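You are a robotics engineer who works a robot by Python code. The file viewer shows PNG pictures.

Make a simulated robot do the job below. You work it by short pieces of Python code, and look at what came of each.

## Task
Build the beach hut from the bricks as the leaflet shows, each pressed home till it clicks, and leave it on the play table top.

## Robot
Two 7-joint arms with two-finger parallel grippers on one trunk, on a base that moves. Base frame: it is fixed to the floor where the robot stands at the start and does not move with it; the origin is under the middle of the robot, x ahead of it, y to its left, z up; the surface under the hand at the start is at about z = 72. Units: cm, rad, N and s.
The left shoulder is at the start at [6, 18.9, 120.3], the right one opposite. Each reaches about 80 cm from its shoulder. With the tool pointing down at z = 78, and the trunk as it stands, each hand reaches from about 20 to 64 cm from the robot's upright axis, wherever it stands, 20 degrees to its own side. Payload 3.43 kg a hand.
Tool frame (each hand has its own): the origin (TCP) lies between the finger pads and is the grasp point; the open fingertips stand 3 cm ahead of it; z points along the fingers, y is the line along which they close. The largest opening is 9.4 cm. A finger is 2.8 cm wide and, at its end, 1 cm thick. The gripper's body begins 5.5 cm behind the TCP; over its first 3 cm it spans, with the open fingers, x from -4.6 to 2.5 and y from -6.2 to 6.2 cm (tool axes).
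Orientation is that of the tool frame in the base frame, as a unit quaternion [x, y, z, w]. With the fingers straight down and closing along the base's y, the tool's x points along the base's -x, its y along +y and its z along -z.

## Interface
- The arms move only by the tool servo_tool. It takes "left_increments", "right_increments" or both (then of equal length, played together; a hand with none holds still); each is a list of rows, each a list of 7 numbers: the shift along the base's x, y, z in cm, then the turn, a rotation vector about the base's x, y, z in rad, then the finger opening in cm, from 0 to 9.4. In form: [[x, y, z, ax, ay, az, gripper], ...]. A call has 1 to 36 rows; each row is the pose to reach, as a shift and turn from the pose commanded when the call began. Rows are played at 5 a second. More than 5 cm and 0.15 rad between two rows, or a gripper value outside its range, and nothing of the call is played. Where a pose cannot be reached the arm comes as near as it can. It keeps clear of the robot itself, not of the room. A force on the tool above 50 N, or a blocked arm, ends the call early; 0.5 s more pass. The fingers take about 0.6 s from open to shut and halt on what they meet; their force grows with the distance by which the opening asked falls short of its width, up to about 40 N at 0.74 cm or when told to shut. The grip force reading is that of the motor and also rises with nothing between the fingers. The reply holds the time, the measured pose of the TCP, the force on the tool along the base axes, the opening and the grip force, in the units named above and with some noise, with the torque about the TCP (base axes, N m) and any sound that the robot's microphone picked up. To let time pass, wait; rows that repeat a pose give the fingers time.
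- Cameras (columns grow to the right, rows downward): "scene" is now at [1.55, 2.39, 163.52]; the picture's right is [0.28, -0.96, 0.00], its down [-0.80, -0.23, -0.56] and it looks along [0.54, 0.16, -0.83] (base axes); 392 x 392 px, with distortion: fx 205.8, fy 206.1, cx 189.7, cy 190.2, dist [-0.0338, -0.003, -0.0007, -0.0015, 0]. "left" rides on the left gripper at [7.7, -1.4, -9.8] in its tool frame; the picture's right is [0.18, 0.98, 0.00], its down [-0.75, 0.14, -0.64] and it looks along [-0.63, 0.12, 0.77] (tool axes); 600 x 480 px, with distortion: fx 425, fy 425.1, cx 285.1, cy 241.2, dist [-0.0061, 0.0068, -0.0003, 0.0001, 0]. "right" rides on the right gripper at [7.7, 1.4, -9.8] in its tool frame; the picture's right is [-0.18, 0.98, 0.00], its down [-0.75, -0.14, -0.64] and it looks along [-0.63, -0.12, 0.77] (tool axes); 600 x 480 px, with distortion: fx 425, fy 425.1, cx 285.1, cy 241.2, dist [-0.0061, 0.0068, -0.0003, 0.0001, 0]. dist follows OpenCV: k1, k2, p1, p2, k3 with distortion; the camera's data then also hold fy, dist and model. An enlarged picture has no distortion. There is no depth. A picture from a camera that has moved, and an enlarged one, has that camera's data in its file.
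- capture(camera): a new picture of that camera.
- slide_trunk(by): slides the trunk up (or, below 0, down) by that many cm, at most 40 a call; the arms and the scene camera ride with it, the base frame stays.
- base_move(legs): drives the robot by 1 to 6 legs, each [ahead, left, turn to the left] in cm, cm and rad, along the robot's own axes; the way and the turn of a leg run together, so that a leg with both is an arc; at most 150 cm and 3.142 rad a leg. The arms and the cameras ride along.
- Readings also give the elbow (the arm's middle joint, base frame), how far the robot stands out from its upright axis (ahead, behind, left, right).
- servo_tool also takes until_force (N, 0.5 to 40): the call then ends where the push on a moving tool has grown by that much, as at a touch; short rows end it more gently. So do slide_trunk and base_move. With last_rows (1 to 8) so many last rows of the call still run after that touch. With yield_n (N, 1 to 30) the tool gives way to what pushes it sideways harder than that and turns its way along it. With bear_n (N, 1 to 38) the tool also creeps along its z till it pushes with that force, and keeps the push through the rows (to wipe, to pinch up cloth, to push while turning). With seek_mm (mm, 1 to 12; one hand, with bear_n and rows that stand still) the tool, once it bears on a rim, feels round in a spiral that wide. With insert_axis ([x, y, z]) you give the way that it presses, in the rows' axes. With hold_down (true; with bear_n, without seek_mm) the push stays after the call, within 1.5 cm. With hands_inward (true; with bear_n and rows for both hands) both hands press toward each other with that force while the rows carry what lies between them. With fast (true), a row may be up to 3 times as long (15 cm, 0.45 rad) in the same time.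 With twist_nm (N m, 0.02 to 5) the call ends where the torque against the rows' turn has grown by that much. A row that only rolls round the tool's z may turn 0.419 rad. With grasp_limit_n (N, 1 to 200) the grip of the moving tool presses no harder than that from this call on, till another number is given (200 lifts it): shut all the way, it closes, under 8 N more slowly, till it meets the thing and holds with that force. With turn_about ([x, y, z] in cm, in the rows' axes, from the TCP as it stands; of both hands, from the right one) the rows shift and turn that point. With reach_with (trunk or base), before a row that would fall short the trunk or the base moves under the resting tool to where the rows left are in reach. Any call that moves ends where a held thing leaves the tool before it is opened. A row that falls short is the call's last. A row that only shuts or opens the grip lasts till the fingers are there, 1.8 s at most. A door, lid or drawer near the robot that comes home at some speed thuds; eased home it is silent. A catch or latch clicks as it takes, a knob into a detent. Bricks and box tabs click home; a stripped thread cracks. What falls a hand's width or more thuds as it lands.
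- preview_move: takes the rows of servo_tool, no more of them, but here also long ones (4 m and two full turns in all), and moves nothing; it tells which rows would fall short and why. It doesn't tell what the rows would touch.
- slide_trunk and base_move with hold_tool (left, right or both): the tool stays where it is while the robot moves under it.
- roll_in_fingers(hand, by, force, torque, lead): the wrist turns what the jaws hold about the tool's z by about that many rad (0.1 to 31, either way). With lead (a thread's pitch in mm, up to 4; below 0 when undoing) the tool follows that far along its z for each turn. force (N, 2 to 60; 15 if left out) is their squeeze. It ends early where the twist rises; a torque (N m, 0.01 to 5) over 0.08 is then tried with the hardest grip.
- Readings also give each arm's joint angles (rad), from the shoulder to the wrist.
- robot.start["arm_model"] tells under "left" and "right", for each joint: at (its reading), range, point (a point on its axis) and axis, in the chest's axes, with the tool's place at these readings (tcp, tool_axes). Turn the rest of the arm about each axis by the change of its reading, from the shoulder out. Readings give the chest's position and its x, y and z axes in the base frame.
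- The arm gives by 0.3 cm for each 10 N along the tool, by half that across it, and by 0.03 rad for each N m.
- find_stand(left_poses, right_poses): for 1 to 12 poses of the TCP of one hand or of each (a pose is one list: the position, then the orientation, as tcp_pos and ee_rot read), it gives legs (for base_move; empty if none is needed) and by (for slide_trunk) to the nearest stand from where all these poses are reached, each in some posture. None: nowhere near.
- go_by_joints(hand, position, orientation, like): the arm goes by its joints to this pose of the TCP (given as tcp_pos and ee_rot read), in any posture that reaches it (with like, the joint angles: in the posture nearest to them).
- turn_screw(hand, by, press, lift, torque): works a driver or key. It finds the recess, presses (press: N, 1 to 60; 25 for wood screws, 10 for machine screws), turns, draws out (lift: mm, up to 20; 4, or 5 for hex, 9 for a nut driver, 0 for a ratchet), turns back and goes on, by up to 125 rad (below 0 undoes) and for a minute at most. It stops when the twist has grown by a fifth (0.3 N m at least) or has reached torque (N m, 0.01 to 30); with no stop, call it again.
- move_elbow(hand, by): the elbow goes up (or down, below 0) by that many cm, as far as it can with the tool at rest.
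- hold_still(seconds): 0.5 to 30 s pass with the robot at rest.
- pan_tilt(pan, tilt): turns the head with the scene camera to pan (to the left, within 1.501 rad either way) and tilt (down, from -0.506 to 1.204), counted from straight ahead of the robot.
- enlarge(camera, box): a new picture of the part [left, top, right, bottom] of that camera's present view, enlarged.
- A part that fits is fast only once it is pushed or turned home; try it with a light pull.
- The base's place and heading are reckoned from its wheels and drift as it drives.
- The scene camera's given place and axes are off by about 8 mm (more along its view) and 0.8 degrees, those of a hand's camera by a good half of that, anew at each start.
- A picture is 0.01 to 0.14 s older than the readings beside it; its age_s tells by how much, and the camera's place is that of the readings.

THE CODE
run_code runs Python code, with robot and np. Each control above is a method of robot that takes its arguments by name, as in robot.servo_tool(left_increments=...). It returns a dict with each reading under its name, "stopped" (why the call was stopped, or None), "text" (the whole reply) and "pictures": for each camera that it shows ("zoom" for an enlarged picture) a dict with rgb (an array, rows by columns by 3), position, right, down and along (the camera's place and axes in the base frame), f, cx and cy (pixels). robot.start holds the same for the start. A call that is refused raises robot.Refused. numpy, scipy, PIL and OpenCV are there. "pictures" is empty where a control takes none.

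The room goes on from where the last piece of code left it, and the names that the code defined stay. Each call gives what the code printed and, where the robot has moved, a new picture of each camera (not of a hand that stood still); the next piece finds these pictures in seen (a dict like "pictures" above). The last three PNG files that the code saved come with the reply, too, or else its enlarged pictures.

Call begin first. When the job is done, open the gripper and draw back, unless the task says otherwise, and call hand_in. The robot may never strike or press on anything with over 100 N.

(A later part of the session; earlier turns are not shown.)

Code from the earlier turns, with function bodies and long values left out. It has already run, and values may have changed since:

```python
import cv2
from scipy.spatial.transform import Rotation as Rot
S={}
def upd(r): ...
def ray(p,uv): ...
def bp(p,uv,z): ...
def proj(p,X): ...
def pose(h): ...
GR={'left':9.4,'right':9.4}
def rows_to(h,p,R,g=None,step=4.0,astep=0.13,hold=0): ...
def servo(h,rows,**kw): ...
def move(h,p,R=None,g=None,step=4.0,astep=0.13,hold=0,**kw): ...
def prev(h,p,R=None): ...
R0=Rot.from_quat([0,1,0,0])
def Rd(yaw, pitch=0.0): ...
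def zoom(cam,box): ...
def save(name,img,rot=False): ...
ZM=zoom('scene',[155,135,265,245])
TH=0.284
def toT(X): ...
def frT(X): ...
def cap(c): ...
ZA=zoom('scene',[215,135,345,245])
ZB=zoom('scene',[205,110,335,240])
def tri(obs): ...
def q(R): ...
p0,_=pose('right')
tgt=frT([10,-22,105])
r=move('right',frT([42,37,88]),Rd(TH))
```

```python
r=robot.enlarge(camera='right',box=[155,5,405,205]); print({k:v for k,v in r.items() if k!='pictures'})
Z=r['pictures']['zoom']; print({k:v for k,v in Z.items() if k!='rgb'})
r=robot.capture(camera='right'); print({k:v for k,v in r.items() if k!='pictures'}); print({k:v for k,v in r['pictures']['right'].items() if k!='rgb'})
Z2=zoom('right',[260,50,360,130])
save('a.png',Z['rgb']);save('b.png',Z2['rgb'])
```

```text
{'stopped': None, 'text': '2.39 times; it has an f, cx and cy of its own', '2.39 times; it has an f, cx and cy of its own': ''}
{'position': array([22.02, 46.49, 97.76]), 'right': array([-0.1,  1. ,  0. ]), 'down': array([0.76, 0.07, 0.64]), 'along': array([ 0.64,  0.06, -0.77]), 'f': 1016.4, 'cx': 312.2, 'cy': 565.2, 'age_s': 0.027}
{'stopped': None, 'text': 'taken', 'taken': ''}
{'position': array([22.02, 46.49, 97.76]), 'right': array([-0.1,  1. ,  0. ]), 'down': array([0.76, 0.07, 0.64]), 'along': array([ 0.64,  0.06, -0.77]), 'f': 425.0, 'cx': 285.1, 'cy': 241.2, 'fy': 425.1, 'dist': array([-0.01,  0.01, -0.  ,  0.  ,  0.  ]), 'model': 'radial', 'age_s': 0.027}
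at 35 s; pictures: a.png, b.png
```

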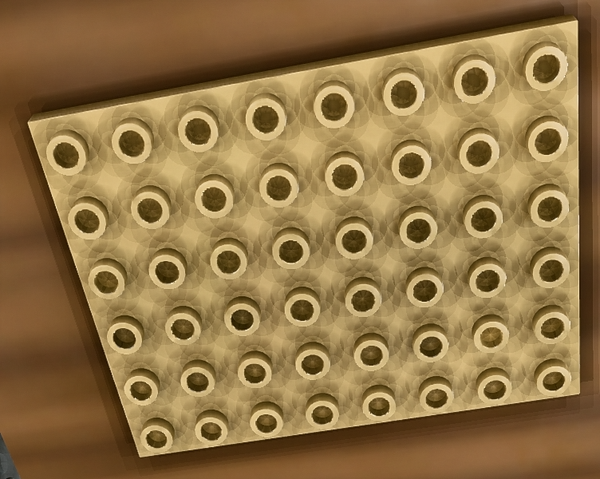

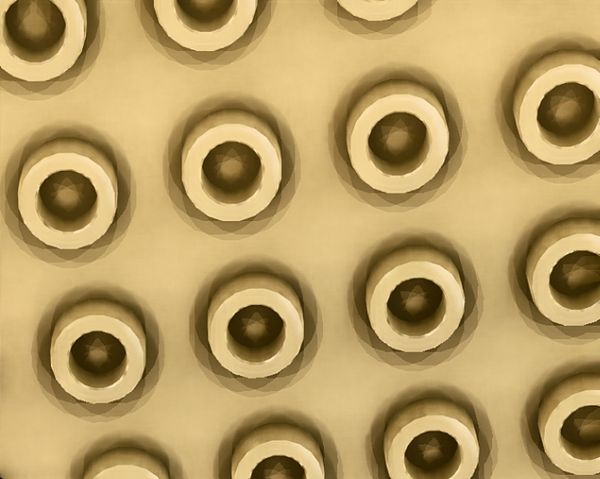

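```python
from scipy.optimize import least_squares
from scipy import ndimage as ndi
PIT=1.6
CAMP={'right':np.array([7.7,1.4,-9.8]),'left':np.array([7.7,-1.4,-9.8])}
DELTA={'right':np.zeros(6),'left':np.zeros(6)}   # camera-frame shift (cm) and rotvec
def fix(p,d):
    M=np.c_[p['right'],p['down'],p['along']]
    U,_,Vt=np.linalg.svd(M); M=U@Vt
    M2=M@Rot.from_rotvec(d[3:6]).as_matrix()
    o=dict(p); o['position']=np.array(p['position'])+M@d[:3]; o['right'],o['down'],o['along']=M2.T
    return o
def rect(p,c,half,res=50,ax=None):
    n=int(2*half*res)+1; g=(np.arange(n)-(n-1)/2)/res
    A,B=np.meshgrid(g,g)
    e1,e2=(np.array([1.,0,0]),np.array([0,1.,0])) if ax is None else ax
    X=c+A.reshape(-1,1)*e1+B.reshape(-1,1)*e2
    uv=proj(p,X).reshape(n,n,2).astype(np.float32)
    ok=(uv[...,0]>0)&(uv[...,1]>0)&(uv[...,0]<p['rgb'].shape[1]-1)&(uv[...,1]<p['rgb'].shape[0]-1)
    return cv2.remap(p['rgb'],uv[...,0],uv[...,1],cv2.INTER_CUBIC,borderMode=cv2.BORDER_REPLICATE),ok,g
RIN,ROUT=0.29,0.47
def ringscore(I,res,rin=None,rout=None):
    rin=RIN if rin is None else rin; rout=ROUT if rout is None else rout
    I=ndi.gaussian_filter(I.astype(np.float32),0.02*res)
    gy,gx=np.gradient(I); m=np.hypot(gx,gy); k=np.percentile(m,75)+1e-6
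    gx=gx/(m+k); gy=gy/(m+k)
    n=int(rout*res)+4; a=np.arange(-n,n+1); A,B=np.meshgrid(a,a); rr=np.hypot(A,B)+1e-6
    w=np.exp(-0.5*((rr-rin*res)/1.0)**2); w/=w.sum()
    w2=np.exp(-0.5*((rr-rout*res)/1.0)**2); w2/=w2.sum()
    w=w-0.7*w2
    return cv2.filter2D(gx,-1,(w*A/rr).astype(np.float32))+cv2.filter2D(gy,-1,(w*B/rr).astype(np.float32))
def lum(im): return np.log(im.astype(np.float32).sum(2)+30)
def peak(Sc,i,j):
    def f(a,b,c): 
        d=a-2*b+c; return 0 if d>=0 else np.clip(0.5*(a-c)/d,-1,1)
    return i+f(Sc[i-1,j],Sc[i,j],Sc[i+1,j]), j+f(Sc[i,j-1],Sc[i,j],Sc[i,j+1])
def rings(p,c,half,thr=0.45,res=50,ax=None):
    c=np.array(c,float)
    im,ok,g=rect(p,c,half,res,ax); Sc=ringscore(lum(im),res)
    ok=ndi.binary_erosion(ok,iterations=int(0.4*res))
    mx=(Sc==ndi.maximum_filter(Sc,int(1.0*res)))&(Sc>thr)&ok
    e1,e2=(np.array([1.,0,0]),np.array([0,1.,0])) if ax is None else ax
    out=[];sc=[]
    for i,j in zip(*np.nonzero(mx)):
        a,b=peak(Sc,i,j); out.append(c+(g[0]+b/res)*e1+(g[0]+a/res)*e2); sc.append(Sc[i,j])
    return np.array(out).reshape(-1,3),np.array(sc),im
c0=bp(Z,[315,240],73.1)[0]; print(c0,toT(c0))
X,sc,im=rings(Z,c0,9,thr=0.3); print(len(X),np.sort(sc))
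D=np.linalg.norm(X[:,None]-X[None],axis=2)+np.eye(len(X))*9; print(np.sort(D,1)[:,:2].mean(0))
im2=im.copy()
for x in X:
    u=((x[:2]-c0[:2])+9)*50
    for rr in (RIN,ROUT): cv2.circle(im2,(int(u[0]*16),int(u[1]*16)),int(rr*50*16),(255,0,0),1,cv2.LINE_AA,4)
save('a.png',im2)
for i in range(4):
    r=upd(robot.hold_still(seconds=0.5)); p=cap('right'); print(r['right_tcp_pos'],r['right_ee_rot'],p['position'],list(p['right']))
```

```text
[32.09 47.58 73.1 ] [44.14 36.68 73.1 ]
137 [0.3  0.31 0.32 0.32 0.32 0.33 0.33 0.33 0.33 0.33 0.34 0.34 0.34 0.34 0.34 0.35 0.35 0.35 0.35 0.35 0.35 0.35 0.36 0.36 0.36 0.36 0.36 0.36 0.36 0.36 0.36
 0.37 0.37 0.37 0.37 0.37 0.37 0.37 0.37 0.37 0.37 0.38 0.38 0.38 0.38 0.39 0.39 0.39 0.39 0.39 0.4  0.4  0.4  0.4  0.41 0.41 0.41 0.41 0.42 0.43 0.44 0.44
 0.44 0.45 0.45 0.45 0.45 0.46 0.46 0.46 0.47 0.48 0.48 0.48 0.48 0.48 0.49 0.5  0.5  0.5  0.5  0.51 0.52 0.52 0.52 0.53 0.53 0.54 0.54 1.31 1.31 1.32 1.33
 1.33 1.34 1.34 1.36 1.36 1.37 1.37 1.38 1.39 1.39 1.39 1.39 1.39 1.4  1.4  1.4  1.4  1.4  1.4  1.4  1.41 1.41 1.41 1.41 1.41 1.41 1.41 1.41 1.41 1.41 1.42
 1.42 1.42 1.42 1.42 1.42 1.42 1.42 1.42 1.42 1.43 1.43 1.43 1.44]
[0.71 0.85]
[29.83, 47.47, 87.97] [-0.142, 0.99, 0.001, 0.002] [22.05 46.52 97.74] [np.float64(-0.0984), np.float64(0.9951), np.float64(0.0021)]
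[29.84, 47.47, 87.97] [-0.142, 0.99, 0.001, 0.002] [22.05 46.53 97.74] [np.float64(-0.0983), np.float64(0.9952), np.float64(0.0021)]
[29.83, 47.47, 87.97] [-0.142, 0.99, 0.001, 0.002] [22.05 46.52 97.74] [np.float64(-0.0983), np.float64(0.9952), np.float64(0.0021)]
[29.83, 47.47, 87.97] [-0.142, 0.99, 0.001, 0.002] [22.05 46.52 97.74] [np.float64(-0.0983), np.float64(0.9952), np.float64(0.0021)]
at 37 s; pictures: scene, a.png
```

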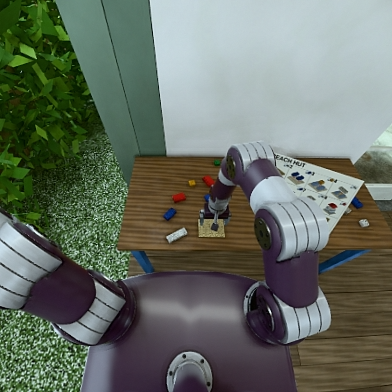

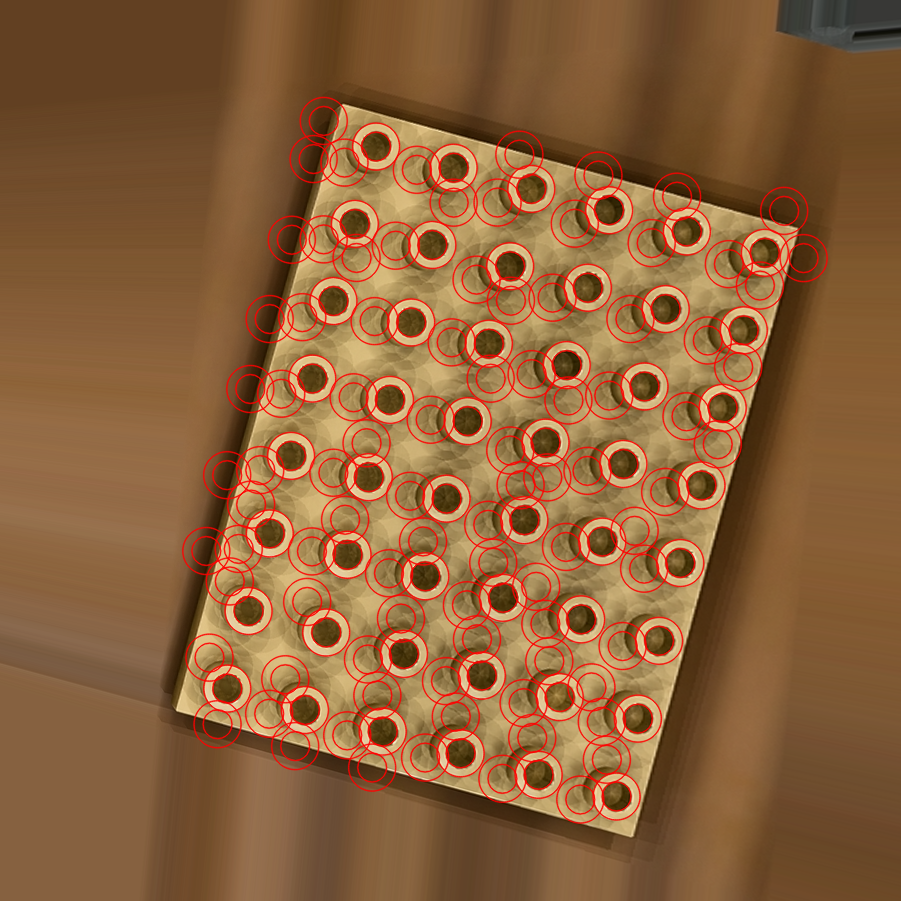

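```python
X,sc,im=rings(Z,c0,9,thr=0.9); C=X.mean(0); print(len(X),C,toT(C))
def grid(nu,nv): return np.array([[(j-(nv-1)/2)*PIT,(i-(nu-1)/2)*PIT] for i in range(nu) for j in range(nv)])
def rot2(a): return np.array([[np.cos(a),-np.sin(a)],[np.sin(a),np.cos(a)]])
def zoom_at(cam,pts,margin=8,minw=100):
    p=fix(cap(cam),DELTA.get(cam,np.zeros(6))); uv=proj(p,pts); lo=uv.min(0)-margin; hi=uv.max(0)+margin
    H,W=p['rgb'].shape[:2]; asp=W/H
    w=min(W,max(hi[0]-lo[0],(hi[1]-lo[1])*asp,minw)); h=w/asp; c=(lo+hi)/2
    x0=np.clip(c[0]-w/2,0,W-w); y0=np.clip(c[1]-h/2,0,H-h)
    return zoom(cam,[x0,y0,x0+w,y0+h])
def boxpts(c,yaw,hx,hy,dz=(0,)):
    return np.array([np.r_[c[:2]+rot2(yaw)@[sx*hx,sy*hy],c[2]+z] for sx in(-1,1) for sy in(-1,1) for z in dz])
def viewpose(C,R,d,px=(295,105),h='right'):
    x=(px[0]-285.1)/425;y=(px[1]-241.2)/425
    s=1 if h=='right' else -1
    v=x*np.array([-0.183*s,0.983,0])+y*np.array([-0.755,-0.14*s,-0.641])+np.array([-0.63,-0.117*s,0.768]); v/=np.linalg.norm(v)
    return np.array(C)-R.apply(CAMP[h]+d*v)
views=[Z]
plan=[(0,0,22,(295,130)),(0,0,32,(295,90)),(0,-0.35,26,(295,110)),(0,0.25,27,(295,110)),(0.7,0,26,(295,105)),(1.5,0,26,(295,120)),(1.5,-0.3,30,(295,190)),(-0.7,0,26,(295,105)),(-1.5,0,26,(295,120)),(-1.5,0.2,30,(200,80)),(0,0,33,(440,55))]
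for yw,pt,d,px in plan:
    R=Rd(TH+yw,pt); t=viewpose(C,R,d,px); print(yw,pt,toT(t),prev('right',t,R)[:60])
```

```text
48 [33.   47.98 73.1 ] [45.13 36.81 73.1 ]
0 0 [43.54 36.64 83.2 ] every row is in reach
0 0 [41.81 36.75 93.31] every row is in reach
0 -0.35 [38.14 36.68 85.65] right hand would fall short: row 3 (row 3: joint 3 at its en
0 0.25 [46.3  36.73 88.39] every row is in reach
0.7 0 [43.71 35.38 87.39] every row is in reach
1.5 0 [44.98 34.05 87.06] every row is in reach
1.5 -0.3 [43.34 24.27 85.27] every row is in reach
-0.7 0 [43.47 37.97 87.39] every row is in reach
-1.5 0 [44.89 39.57 87.06] every row is in reach
-1.5 0.2 [51.1  34.39 90.96] every row is in reach
0 0 [42.34 26.74 93.36] every row is in reach
at 37 s; pictures: scene
```

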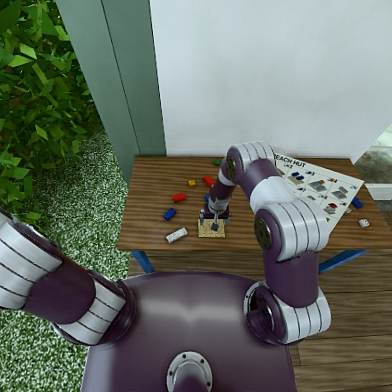

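```python
plan[2]=(0,-0.22,27,(295,110))
PY=TH-0.01
VT=[(np.array(S['right_tcp_pos']),S['right_ee_rot'])]
def settle():
    return upd(robot.hold_still(seconds=0.5))
for yw,pt,d,px in plan:
    R=Rd(TH+yw,pt); t=viewpose(C,R,d,px)
    move('right',t,R); settle()
    z=zoom_at('right',boxpts(C,PY,4.9,6.5)); views.append(z); VT.append((np.array(S['right_tcp_pos']),S['right_ee_rot']))
    X,sc,im=rings(z,C,9,thr=0.9)
    print(yw,pt,len(X),X.mean(0),S['right_tcp_pos']-t,S['chest position'])
```

```text
0 0 48 [32.98 47.99 73.1 ] [ 0.14 -0.07  0.14] [-13.2, 46.11, 124.14]
0 0 48 [32.92 47.98 73.1 ] [ 0.13  0.11 -0.12] [-13.21, 46.11, 124.14]
0 -0.22 48 [33.08 47.98 73.1 ] [ 0.02 -0.06  0.09] [-13.26, 46.01, 124.16]
0 0.25 48 [33.12 48.12 73.1 ] [-0.28 -0.01 -0.24] [-13.22, 46.08, 123.97]
0.7 0 46 [32.91 48.14 73.1 ] [ 0.05 -0.16  0.22] [-13.28, 46.28, 124.15]
1.5 0 45 [32.67 48.15 73.1 ] [ 0.    0.24 -0.03] [-13.27, 46.27, 124.15]
1.5 -0.3 48 [32.69 47.89 73.1 ] [-0.04 -0.11  0.11] [-13.32, 46.08, 124.34]
-0.7 0 45 [33.62 47.78 73.1 ] [-0.34 -0.34  0.01] [-13.3, 46.11, 131.23]
-1.5 0 44 [33.74 47.52 73.1 ] [-1.07 -1.41  0.07] [-13.17, 46.24, 133.53]
-1.5 0.2 44 [33.66 47.5  73.1 ] [-8.33  1.58 -3.92] [-13.17, 46.23, 133.53]
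0 0 37 [34.22 48.07 73.1 ] [-0.08 -0.13 -0.  ] [-13.24, 46.06, 138.17]
at 62 s; pictures: scene, right, 120_zoom.png, 124_zoom.png, 128_zoom.png
```

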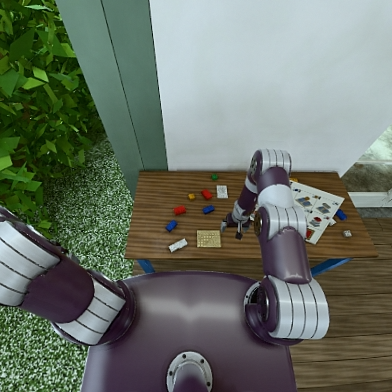

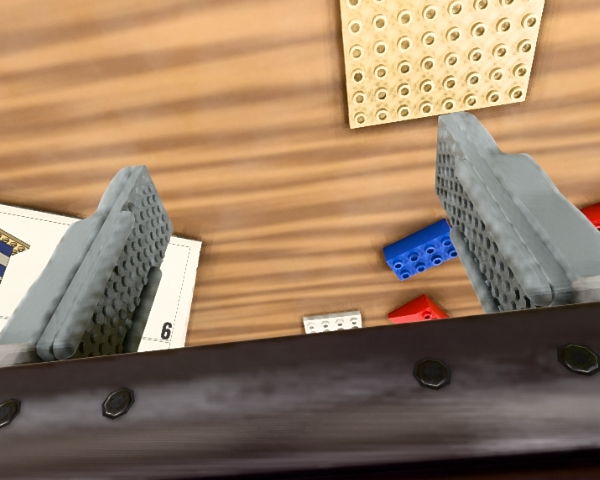

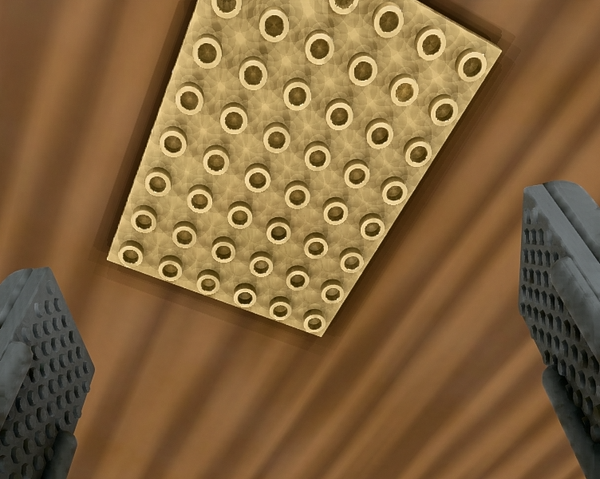

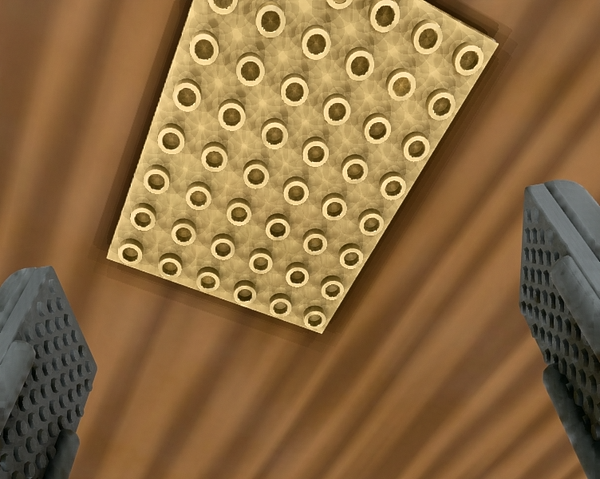

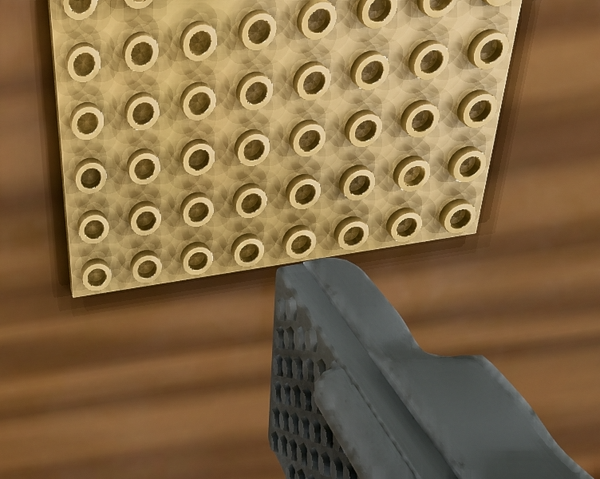

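```python
print(S['right_joint angles'],S['right_elbow'],S['right_ee_rot'])
for t,qq in VT: print(toT(t),(Rot.from_quat(qq)*R0.inv()).as_euler('ZYX'))
G=grid(8,6)
OBS=[]
for z in views:
    X,sc,im=rings(z,C,9,thr=0.9)
    W=C[:2]+G@rot2(PY).T
    d=np.linalg.norm(X[:,None,:2]-W[None],axis=2); k=d.argmin(1); ok=d.min(1)<0.75
    OBS.append((z,k[ok],proj(z,X[ok]))); print(ok.sum(),d.min(1).max())
def resid(x,obs,sc=True):
    out=[]
    W=np.c_[x[6:8]+(G*x[10])@rot2(x[9]).T,np.full(len(G),x[8])]
    for z,k,uv in obs:
        p=fix(z,x[:6]); e=(proj(p,W[k])-uv)/p['f']*np.linalg.norm(W[k]-p['position'],axis=1)[:,None]
        out.append(e.ravel())
    return np.concatenate(out) if sc else out
x0=np.r_[np.zeros(6),C,PY,1.0]
sol=least_squares(resid,x0,args=(OBS,)); print(np.round(sol.x,4).tolist())
for e in resid(sol.x,OBS,False):
    e=e.reshape(-1,2); print(np.round(e.mean(0),3).tolist(),np.round(e.std(0),3).tolist())
```

```text
[0.063, 1.482, -0.211, 1.85, 1.119, 0.01, -1.19] [28.69, 36.05, 140.94] [-0.141, 0.99, 0.004, 0.007]
[41.94 37.21 87.97] [ 0.28 -0.    0.  ]
[43.65 36.53 83.34] [0.28 0.01 0.  ]
[41.97 36.82 93.19] [ 0.28 -0.    0.  ]
[39.25 36.66 87.35] [ 0.28 -0.22 -0.  ]
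[46.03 36.8  88.15] [ 0.29  0.25 -0.  ]
[43.71 35.21 87.61] [0.99 0.01 0.  ]
[45.05 34.28 87.03] [ 1.78 -0.    0.  ]
[43.27 24.18 85.38] [ 1.78 -0.3  -0.  ]
[43.05 37.74 87.4 ] [-0.41 -0.04  0.04]
[43.47 38.52 87.13] [-0.68 -0.04  0.05]
[43.55 38.24 87.04] [-0.68 -0.03  0.05]
[42.22 26.64 93.36] [ 0.28 -0.01  0.01]
48 0.0850500456139866
48 0.08172064817402226
48 0.13569937622555966
48 0.18273386734706465
48 0.22151158490435063
46 0.2634273757187658
45 0.5254492067885551
48 0.43433363689247856
45 0.35349762073005664
44 0.44052455940373025
44 0.3633983304246635
37 0.2148119352202641
[-0.5378, -0.1018, 0.3945, 0.0029, 0.0095, -0.0071, 33.0257, 47.6696, 73.0131, 0.28, 0.9939]
[0.037, 0.03] [0.006, 0.013]
[0.062, 0.049] [0.027, 0.013]
[0.023, 0.125] [0.008, 0.013]
[0.058, -0.052] [0.016, 0.011]
[-0.077, -0.095] [0.025, 0.025]
[0.061, 0.03] [0.014, 0.008]
[-0.04, -0.052] [0.019, 0.02]
[-0.03, -0.058] [0.024, 0.027]
[-0.108, 0.009] [0.014, 0.01]
[-0.054, -0.011] [0.003, 0.007]
[0.022, 0.033] [0.004, 0.01]
[0.041, -0.014] [0.015, 0.004]
at 62 s; pictures: none, as the robot has not moved
```

```python
DELTA['right']=sol.x[:6].copy()
move('right',frT([42,32,112]),Rd(TH)); print(S['right_joint angles'],S['chest position'])
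r=upd(robot.go_by_joints(hand='right',position=[float(v) for v in frT([44,34,114])],orientation=q(Rd(TH)),like=[-0.1,0.55,0.45,1.65,0,0.5,0.1])); print(r['text'])
```

```text
[-0.087, 1.031, -0.415, 2.265, -0.005, 0.258, 0.084] [-13.25, 46.04, 138.7]
time_s: 66.4
left_tcp_pos: [-3.6, 100.52, 100.62]
left_ee_rot: [-0.139, 0.99, -0.001, -0.001]
left_ft_force: [0.3, -0.6, 0.0]
left_torque: [0.01, -0.03, 0.0]
left_gripper_width: 9.39
left_grip_force: 0.1
left_joint angles: [1.035, 0.419, 1.3, 1.009, 0.0, 0.415, -1.035]
left_elbow: [-7.3, 86.62, 144.88]
right_tcp_pos: [32.72, 44.95, 113.94]
right_ee_rot: [-0.142, 0.99, -0.001, 0.0]
right_ft_force: [-0.1, 0.1, 0.3]
right_torque: [0.01, 0.0, 0.0]
right_gripper_width: 9.42
right_grip_force: 0.0
right_joint angles: [-0.134, 0.962, -0.478, 2.215, -0.002, 0.44, 0.126]
right_elbow: [19.04, 38.67, 157.35]
trunk travel left (down, up): [-95.9, 3.1]
robot x, y, heading: [-13.42, 45.96, 0.282]
stands out: [48.7, 26.3, 55.9, 26.7]
chest position: [-13.32, 46.21, 135.84]
chest axes: [[0.9619, 0.2734, -0.0014], [-0.2734, 0.9619, -0.0012], [0.0011, 0.0015, 1.0]]
head pan, tilt: [0.002, 0.949]
at 66 s; pictures: scene, right
```

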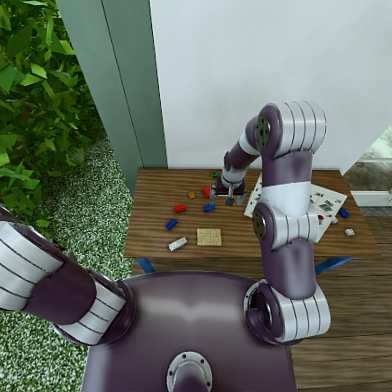

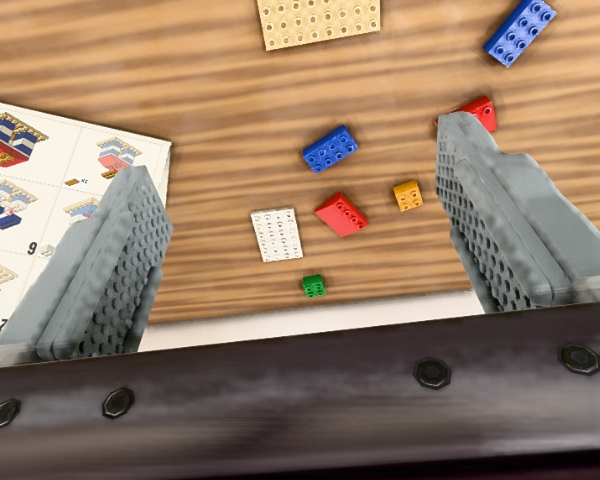

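```python
AM=robot.start['arm_model']
def fk(h,qj):
    m=AM[h]; R=Rot.identity(); t=np.zeros(3); pts=[]
    for i in range(7):
        pt=np.array(m['point'][i]); ax=np.array(m['axis'][i]); pts.append(R.apply(pt)+t)
        Ri=Rot.from_rotvec(ax/np.linalg.norm(ax)*(qj[i]-m['at'][i]))
        t=t+R.apply(pt-Ri.apply(pt)); R=R*Ri
    return np.array(pts),R.apply(m['tcp'])+t,R*Rot.from_matrix(np.array(m['tool_axes']).T)
def armpts(h):
    pts,tcp,R=fk(h,S[h+'_joint angles']); A=np.array(S['chest axes']).T
    return np.r_[pts,[tcp]]@A.T+S['chest position']
print(armpts('right'),S['right_tcp_pos'])
pts=fk('right',[0,0,0,0,0,0,0]); print(pts[0],pts[1])
pl,Rl=pose('left'); move('left',pl+[0,0,20],Rl)
r=upd(robot.slide_trunk(by=-22)); print(r['text'])
```

```text
[[ -2.46  29.49 125.87]
 [ -2.45  29.49 135.87]
 [  9.49  34.69 144.95]
 [ 19.08  38.87 157.38]
 [ 25.35  41.6  151.04]
 [ 32.56  44.75 134.42]
 [ 32.58  44.75 127.42]
 [ 32.6   44.75 113.92]] [32.72, 44.95, 113.94]
[[  5.89 -19.04  -9.98]
 [  5.88 -19.05   0.02]
 [  5.87 -19.08  15.89]
 [  9.32 -19.1   31.77]
 [  5.85 -19.11  40.42]
 [  5.83 -19.13  58.81]
 [  5.82 -19.15  65.81]] [  5.81 -19.17  79.31]
time_s: 71.3
left_tcp_pos: [-3.62, 100.32, 98.67]
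left_ee_rot: [-0.139, 0.99, -0.001, -0.001]
left_ft_force: [-0.1, -0.1, 0.6]
left_torque: [0.0, 0.01, 0.01]
left_gripper_width: 9.39
left_grip_force: 0.1
left_joint angles: [1.038, -0.04, 0.997, 1.412, 0.0, 0.775, -1.038]
left_elbow: [-9.07, 79.37, 136.2]
right_tcp_pos: [32.61, 44.97, 91.99]
right_ee_rot: [-0.142, 0.99, -0.001, 0.0]
right_ft_force: [-0.7, 0.2, -0.3]
right_torque: [0.01, 0.04, -0.01]
right_gripper_width: 9.42
right_grip_force: 0.2
right_joint angles: [-0.138, 0.965, -0.48, 2.211, -0.002, 0.442, 0.129]
right_elbow: [18.85, 38.76, 135.18]
trunk travel left (down, up): [-71.1, 27.9]
robot x, y, heading: [-13.42, 45.96, 0.282]
stands out: [48.7, 26.3, 55.9, 26.7]
chest position: [-13.39, 46.14, 113.97]
chest axes: [[0.9619, 0.2734, -0.0012], [-0.2734, 0.9619, -0.0009], [0.0009, 0.0012, 1.0]]
head pan, tilt: [0.002, 0.949]
at 71 s; pictures: scene, right, left
```

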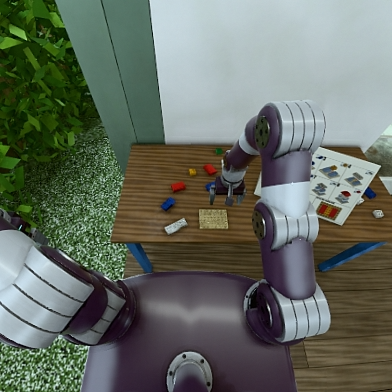

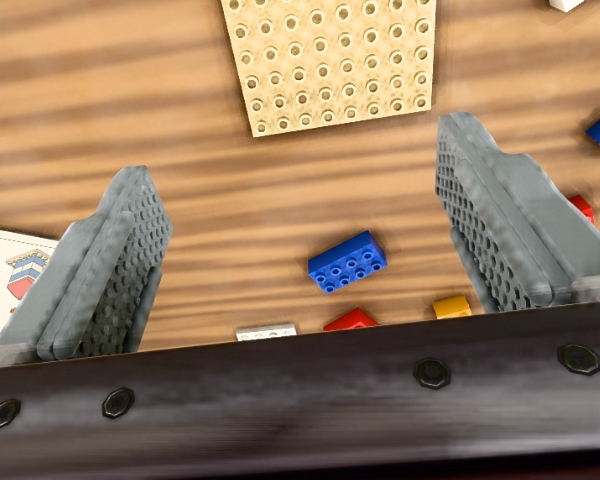

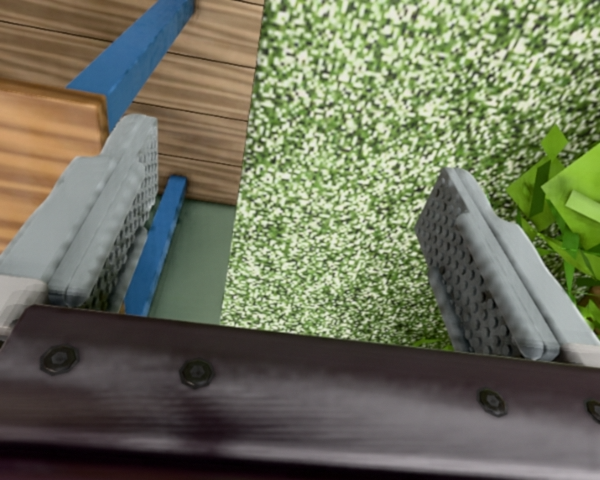

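```python
def down(h,dist,F=3,step=0.25,g=None,**kw):
    g=GR[h] if g is None else g
    n=int(np.ceil(dist/step)); rows=[[0,0,-dist*i/n,0,0,0,g] for i in range(1,n+1)]
    return servo(h,rows,until_force=F,**kw)
def brief(h='right'):
    print('T',toT(S[h+'_tcp_pos']),'eul',np.round((Rot.from_quat(S[h+'_ee_rot'])*R0.inv()).as_euler('ZYX')-[TH,0,0],3).tolist(),'F',S[h+'_ft_force'],'w',S[h+'_gripper_width'],S[h+'_grip_force'],'q',S[h+'_joint angles'],'chest',S['chest position'][2])
move('right',frT([44,24,85]),Rd(TH),g=3.2); move('right',frT([44,24,78]),Rd(TH),step=2); settle(); brief()
r=down('right',5,F=3,step=0.2); print(r['text'][:900]); settle(); brief()
Ptouch=cap('right'); save('a.png',Ptouch['rgb'])
move('right',frT([44,24,77]),Rd(TH),g=6.4,hold=3); 
r=down('right',3,F=3,step=0.15); settle(); brief()
Ptouch2=cap('right'); save('b.png',Ptouch2['rgb'])
move('right',frT([44,24,80]),Rd(TH))
```

```text
T [43.88 24.09 78.11] eul [0.001, 0.002, -0.002] F [0.3, -0.8, 0.0] w 3.19 0.0 q [0.12, 1.293, -0.339, 2.018, -0.009, 0.171, -0.122] chest 114.05
STOPPED: stopped in row 18 (right hand): the force on the tool changed by as much as was asked; the commanded pose now lies on the row's line, as far along as the tool got
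time_s: 78.9
left_tcp_pos: [-3.62, 100.32, 98.67]
left_ee_rot: [-0.139, 0.99, -0.001, -0.001]
left_ft_force: [-0.2, -1.0, 0.9]
left_torque: [0.01, 0.01, 0.02]
left_gripper_width: 9.39
left_grip_force: 0.1
left_joint angles: [1.04, -0.04, 0.997, 1.41, 0.0, 0.775, -1.04]
left_elbow: [-9.33, 79.58, 136.34]
right_tcp_pos: [35.27, 35.51, 75.05]
right_ee_rot: [-0.142, 0.99, -0.001, -0.001]
right_ft_force: [-0.6, 0.2, -0.2]
right_torque: [0.02, -0.02, -0.01]
right_gripper_width: 3.19
right_grip_force: 0.0
right_joint angles: [0.12, 1.372, -0.314, 1.95, -0.009, 0.134, -0.122]
right_elbow: [28.5, 34.32, 122.17]
right joints allow a turn about the tool's z of: [3.142, -2.793]
trunk travel left (down, up): [-71.2, 27.8]
robot x, y, heading: [-13.41, 45.96, 0.282]
stands out: [48.6, 26.3, 55.9, 28.3]
chest position: [-13.24, 46.16, 114.04]
chest axes: [[0.9619, 0.2734, -0.0014], [-0.2734, 0.9619, -0
T [43.85 24.17 75.03] eul [0.003, 0.002, -0.002] F [-0.5, 1.3, 2.3] w 3.2 0.2 q [0.122, 1.374, -0.314, 1.946, -0.003, 0.138, -0.129] chest 114.05
STOPPED: stopped in row 16 (right hand): the force on the tool changed by as much as was asked; the commanded pose now lies on the row's line, as far along as the tool got
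T [43.89 23.95 75.08] eul [-0.005, -0.003, 0.006] F [-0.2, -0.9, -0.6] w 6.42 0.0 q [0.133, 1.365, -0.3, 1.941, 0.065, 0.133, -0.197] chest 114.05
at 85 s; pictures: scene, right, a.png, b.png
```

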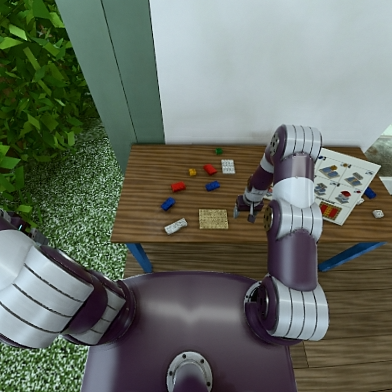

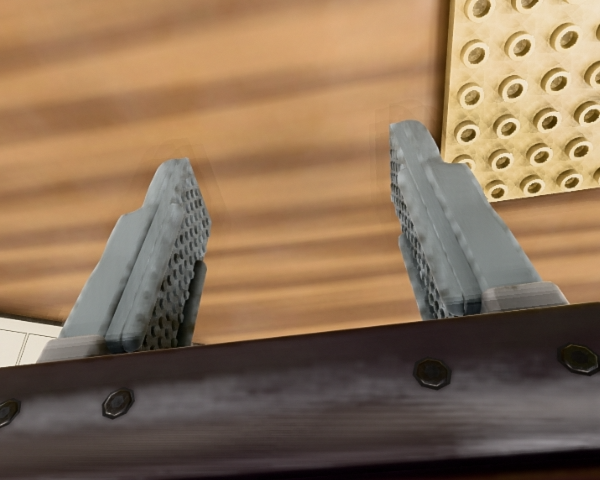

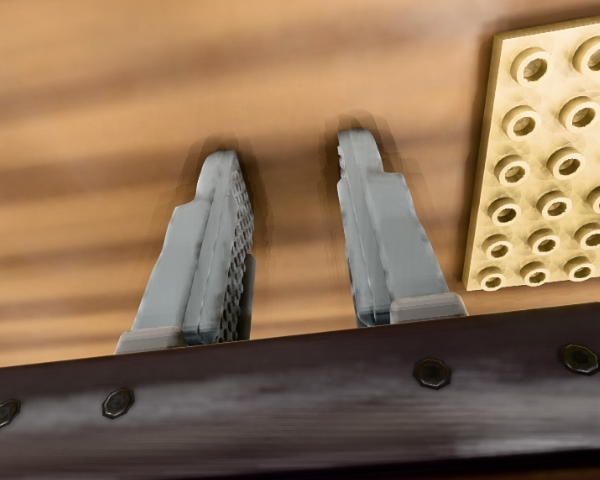

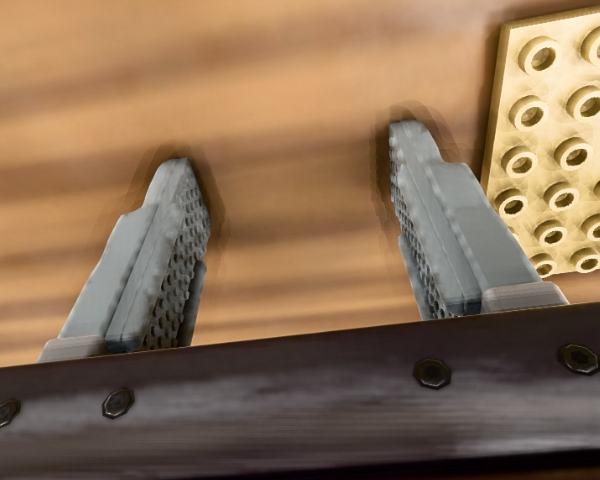

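```python
ZT=72.05; HB=1.92; HS=0.45; HP=0.64
move('right',frT([46,34,96]),Rd(TH),g=6.0)
pl,Rl=pose('left'); move('left',pl+[0,0,4],Rl)
upd(robot.slide_trunk(by=-10)); brief()
upd(robot.base_move(legs=[[14,0,0]])); brief(); print(S['robot x, y, heading'],S['stands out'])
move('right',frT([62,37,86]),Rd(TH)); settle(); brief()
def findpart(c,nu,nv,ztop,half=6,thr=0.85,cam='right',show=None,zm=None):
    c=np.r_[np.array(c)[:2],ztop]
    z=zm if zm is not None else fix(zoom_at(cam,boxpts(c,0,half*0.8,half*0.8)),DELTA[cam])
    X,sc,im=rings(z,c,half,thr=thr)
    G=grid(nu,nv); best=None
    for a in np.radians(np.arange(-90,90,2.)):
        Gr=G@rot2(a).T
        for x in X:
            for g in Gr:
                W=Gr+(x[:2]-g); d=np.linalg.norm(W[:,None]-X[None,:,:2],axis=2); m=d.min(1)
                s=np.sum(np.clip(1-(m/0.45)**2,0,1))
                if best is None or s>best[0]: best=(s,a,x[:2]-g,d.argmin(1),m<0.45)
    s,a,c2,k,ok=best; uv=proj(z,X[k[ok]])
    def f(x):
        W=np.c_[x[:2]+G[ok]@rot2(x[3]).T,np.full(ok.sum(),x[2])]
        return np.r_[((proj(z,W)-uv)/z['f']*np.linalg.norm(W-z['position'],axis=1)[:,None]).ravel()/0.01,(x[2]-ztop)/0.1]
    so=least_squares(f,np.r_[c2,ztop,a]); x=so.x
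    print('part: n',ok.sum(),'/',len(G),'rings',len(X),'T',toT(x[:3]),'yaw-TH %.3f'%(x[3]-TH),'rms %.3f'%(np.std(so.fun[:-1])*0.01),'sc',np.round(sc[k[ok]].min(),2))
    if show:
        im=z['rgb'].copy()
        for u in proj(z,np.c_[x[:2]+G@rot2(x[3]).T,np.full(len(G),x[2])]): cv2.circle(im,(int(u[0]),int(u[1])),2,(255,0,255),-1)
        save(show,im)
    return x
b=findpart(frT([64.5,36.5,0]),2,4,ZT+HB+HS,show='a.png')
```

```text
T [45.84 33.99 85.91] eul [0.003, 0.0, 0.0] F [0.3, 0.1, -0.7] w 6.02 0.0 q [-0.129, 0.876, -0.419, 2.096, 0.005, 0.588, 0.115] chest 104.21
T [60.24 33.98 85.72] eul [0.003, 0.004, 0.003] F [-0.4, 0.1, 0.2] w 6.02 0.0 q [-0.129, 0.88, -0.419, 2.093, 0.007, 0.588, 0.113] chest 104.01
[-0.12, 49.6, 0.274] [50.8, 25.3, 55.9, 26.7]
T [61.53 36.89 86.04] eul [0.003, 0.004, 0.003] F [0.0, 1.0, 0.2] w 6.02 0.0 q [-0.192, 0.918, -0.422, 2.002, 0.005, 0.644, 0.178] chest 104.08
part: n 8 / 8 rings 8 T [63.13 35.78 74.26] yaw-TH -1.127 rms 0.004 sc 1.39
at 93 s; pictures: scene, right, left, a.png
```

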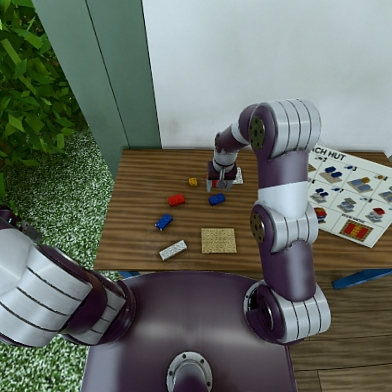

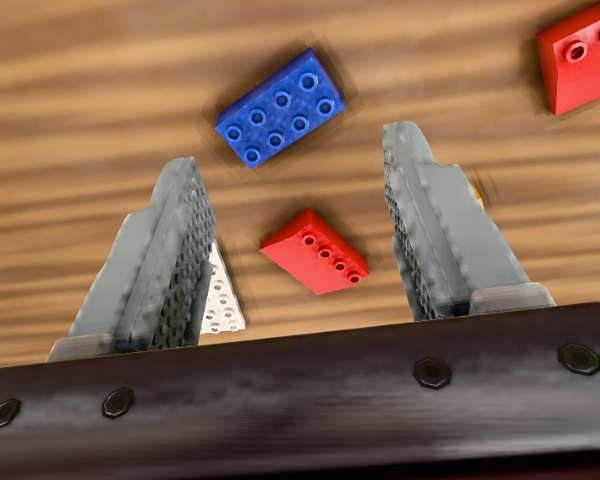

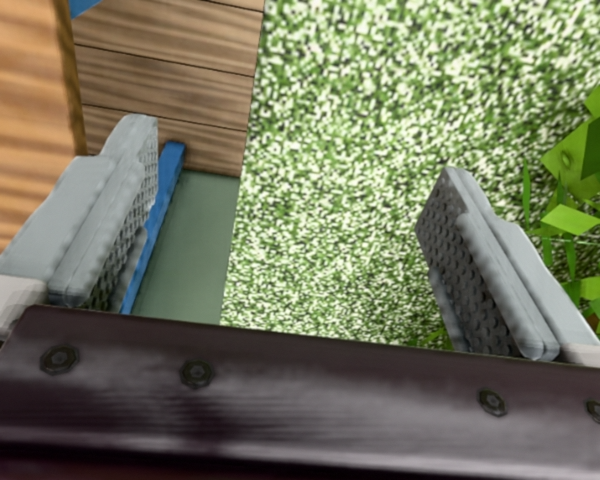

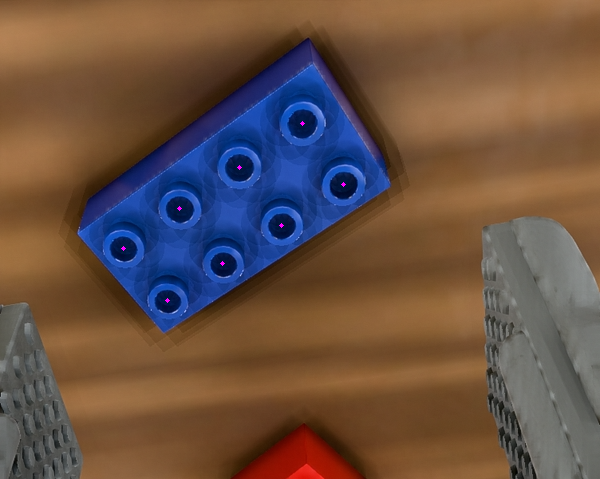

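```python
def fine(h,p,R,g=None,n=3,tol=0.04,atol=0.003):
    for i in range(n):
        p0,Rc=pose(h)
        if np.linalg.norm(p0-p)<tol and (R*Rc.inv()).magnitude()<atol and (g is None or g==GR[h]): break
        move(h,p,R,g=g,hold=2)
def toolframe(x,h='right'):
    p,R=pose(h); return R.inv().apply(np.array(x[:3])-p)
move('right',[b[0],b[1],80],Rd(b[3]),g=5.2); fine('right',np.array([b[0],b[1],80]),Rd(b[3])); settle(); brief()
b=findpart(b,2,4,ZT+HB+HS,half=4.5,show='a.png'); print(toolframe(b))
```

```text
T [63.15 35.85 80.02] eul [-1.126, 0.003, -0.003] F [0.7, -0.2, 0.1] w 5.2 0.0 q [-0.164, 1.045, -0.339, 1.89, 0.002, 0.548, 1.281] chest 104.08
part: n 8 / 8 rings 8 T [63.07 35.81 74.23] yaw-TH -1.126 rms 0.005 sc 1.35
[-0.02 -0.08  5.79]
at 98 s; pictures: scene, right, a.png
```

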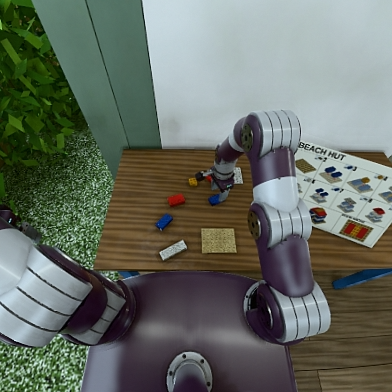

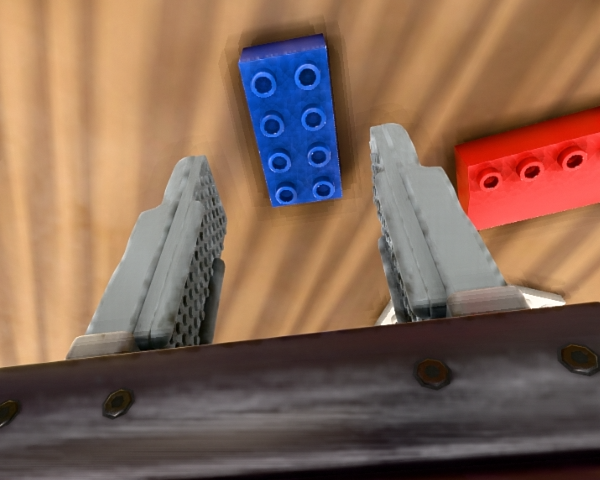

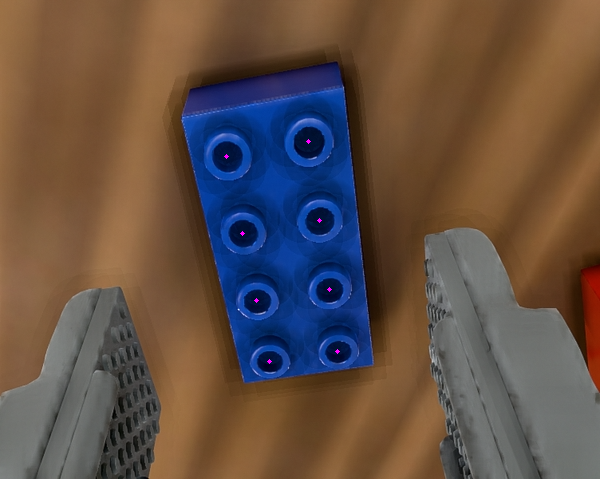

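```python
def grip(h,g,n=4,**kw):
    return servo(h,[[0,0,0,0,0,0,g]]*n,**kw)
def rel(h,d,rv=(0,0,0),g=None,hold=1,step=4.0,**kw):
    g=GR[h] if g is None else g; d=np.array(d,float); rv=np.array(rv,float)
    n=int(max(1,np.ceil(np.linalg.norm(d)/step),np.ceil(np.linalg.norm(rv)/0.13)))
    rows=[[float(v) for v in list(d*i/n)+list(rv*i/n)+[g]] for i in range(1,n+1)]
    return servo(h,rows+[rows[-1]]*hold,**kw)
pg=np.array([b[0],b[1],75.8])
move('right',pg,Rd(b[3]),step=1.0,until_force=4); fine('right',pg,Rd(b[3])); settle(); brief()
b1=findpart(b,2,4,74.25,half=4.5); print(toolframe(b1))
grip('right',3.4,2); r=grip('right',0,4); brief()
b2=findpart(b,2,4,74.25,half=4.5); print(toolframe(b2))
rel('right',[0,0,8],step=2); settle(); brief()
b3=findpart(b,2,4,82.25,half=4.5,show='a.png'); print(toolframe(b3))
```

```text
T [63.03 35.88 75.86] eul [-1.125, -0.004, -0.0] F [0.2, -0.6, 0.5] w 5.2 0.1 q [-0.166, 1.126, -0.297, 1.854, -0.005, 0.457, 1.29] chest 104.08
part: n 8 / 8 rings 8 T [62.99 35.82 74.25] yaw-TH -1.127 rms 0.005 sc 1.26
[-0.03 -0.06  1.61]
T [63.06 35.85 76.02] eul [-1.125, -0.002, -0.004] F [0.5, -0.3, 0.2] w 3.04 40.1 q [-0.166, 1.126, -0.297, 1.85, -0.009, 0.464, 1.292] chest 104.08
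part: n 8 / 8 rings 8 T [62.95 35.68 74.03] yaw-TH -1.125 rms 0.008 sc 1.12
[-0.1  -0.16  1.99]
T [63.01 35.85 83.92] eul [-1.125, -0.002, -0.004] F [-0.1, 0.5, -0.9] w 3.04 40.1 q [-0.168, 0.944, -0.33, 1.901, -0.007, 0.628, 1.292] chest 104.08
part: n 8 / 8 rings 8 T [62.89 35.81 82.21] yaw-TH -1.126 rms 0.009 sc 1.08
[ 0.02 -0.12  1.71]
at 107 s; pictures: scene, right, a.png
```

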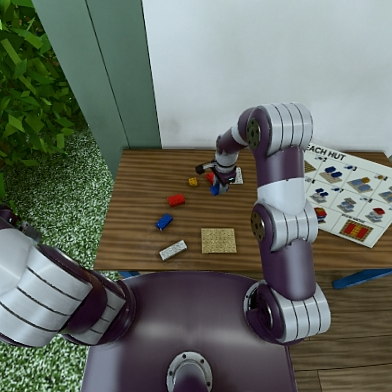

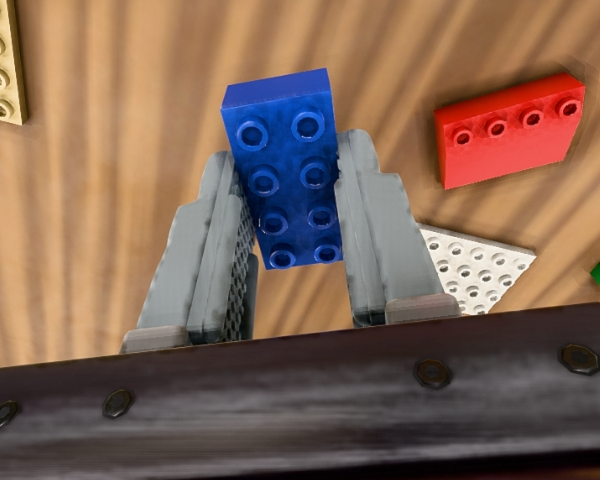

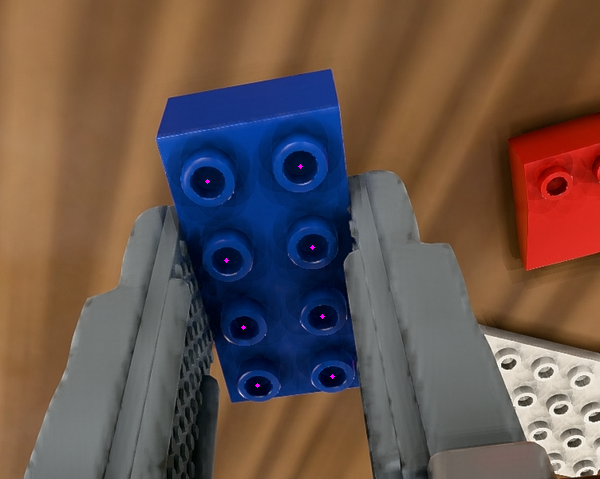

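```python
# nominal mount from readings
def camM(p):
    M=np.c_[p['right'],p['down'],p['along']]; U,_,Vt=np.linalg.svd(M); return U@Vt
Ms=[Rot.from_quat(qq).inv()*Rot.from_matrix(camM(z)) for z,(t,qq) in zip(views[1:],VT[1:])]
MR=Rot.concatenate(Ms).mean(); MP=np.mean([Rot.from_quat(qq).inv().apply(z['position']-t) for z,(t,qq) in zip(views[1:],VT[1:])],0)
print(MR.as_matrix(),MP)
def shot(pts,cam='right',**kw):
    z=zoom_at(cam,pts,**kw); Rt=Rot.from_matrix(camM(z))*MR.inv(); pt=np.array(z['position'])-Rt.apply(MP)
    o=fix(z,DELTA[cam]); o['Rt']=Rt; o['pt']=pt; return o
def ring_at(z,Xc,R,search=0.35,res=70):
    e=R.as_matrix(); im,ok,g=rect(z,Xc,ROUT+search+0.25,res,(e[:,0],e[:,1]))
    Sc=ringscore(lum(im),res); A,B=np.meshgrid(g,g); m=(np.hypot(A,B)<search)&ndi.binary_erosion(ok,iterations=int(0.35*res))
    if not m.any(): return Xc,0
    i,j=np.unravel_index(np.where(m,Sc,-9).argmax(),Sc.shape); a,b_=peak(Sc,i,j)
    return Xc+(g[0]+b_/res)*e[:,0]+(g[0]+a/res)*e[:,1],Sc[i,j]
def fitpose(z,L,t,R,thr=0.85,sz=1.0,stilt=0.05,search=0.4,it=2,verbose=True):
    t0,Rr=np.array(t,float),R; t=t0.copy()
    for k in range(it):
        W=t+R.apply(L); o=[ring_at(z,w,R,search if k==0 else 0.2) for w in W]
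        sc=np.array([a[1] for a in o]); ok=sc>thr
        if ok.sum()<3: print('too few',np.round(sc,2)); return t,R,ok
        uv=proj(z,np.array([a[0] for a in o])[ok])
        def f(x):
            W=x[:3]+(Rot.from_rotvec(x[3:])*Rr).apply(L[ok])
            e=((proj(z,W)-uv)/z['f']*np.linalg.norm(W-z['position'],axis=1)[:,None]).ravel()/0.008
            return np.r_[e,(x[2]-t0[2])/sz,x[3:5]/stilt]
        so=least_squares(f,np.r_[t,(R*Rr.inv()).as_rotvec()],loss='soft_l1',f_scale=1.5); t=so.x[:3]; R=Rot.from_rotvec(so.x[3:])*Rr
    if verbose: print('fit n %d/%d rms %.3f max %.3f minsc %.2f'%(ok.sum(),len(L),np.std(so.fun[:-3])*.008,np.abs(so.fun[:-3]).max()*.008,sc[ok].min()))
    return t,R,ok
def studs(nu,nv,zz): g=grid(nu,nv); return np.c_[g,np.full(len(g),zz)]
def overlay(z,items,name,boxes=()):
    im=np.ascontiguousarray(z['rgb']).copy(); a=np.linspace(0,2*np.pi,40)
    for L,t,R,col in items:
        for l in L:
            for rr in (RIN,ROUT):
                uv=proj(z,t+R.apply(l+np.c_[rr*np.cos(a),rr*np.sin(a),0*a])); cv2.polylines(im,[np.int32(uv*16)],True,col,1,cv2.LINE_AA,4)
    for (hx,hy,z0,z1),t,R,col in boxes:
        c=np.array([[-hx,-hy],[hx,-hy],[hx,hy],[-hx,hy]])
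        for zz in (z0,z1): cv2.polylines(im,[np.int32(proj(z,t+R.apply(np.c_[c,[zz]*4]))*16)],True,col,1,cv2.LINE_AA,4)
    save(name,im)
Rz=lambda a: Rot.from_euler('z',a)
L=studs(2,4,0); z=shot(boxpts(b3[:3],b3[3],3.2,1.6,(0,-2.3)))
for sz,st in((1,0.05),(1,0.002)):
    t,R,ok=fitpose(z,L,b3[:3],Rz(b3[3]),sz=sz,stilt=st)
    print(z['Rt'].inv().apply(t-z['pt']),np.round((R.inv()*z['Rt']*R0.inv()).as_rotvec(),4).tolist())
overlay(z,[(L,t,R,(255,255,0))],'a.png',[((3.19,1.59,-0.45,-2.37),t,R,(0,255,0))])
save('b.png',z['rgb'])
```

```text
[[-0.18 -0.75 -0.63]
 [ 0.98 -0.14 -0.12]
 [ 0.   -0.64  0.77]] [ 7.7   1.43 -9.77]
fit n 8/8 rms 0.003 max 0.006 minsc 1.07
[ 0.03 -0.17  1.77] [-0.0111, 0.0105, -0.0032]
fit n 8/8 rms 0.006 max 0.012 minsc 1.06
[ 0.07 -0.16  1.7 ] [-0.0036, -0.002, -0.0016]
at 107 s; pictures: a.png, b.png
```

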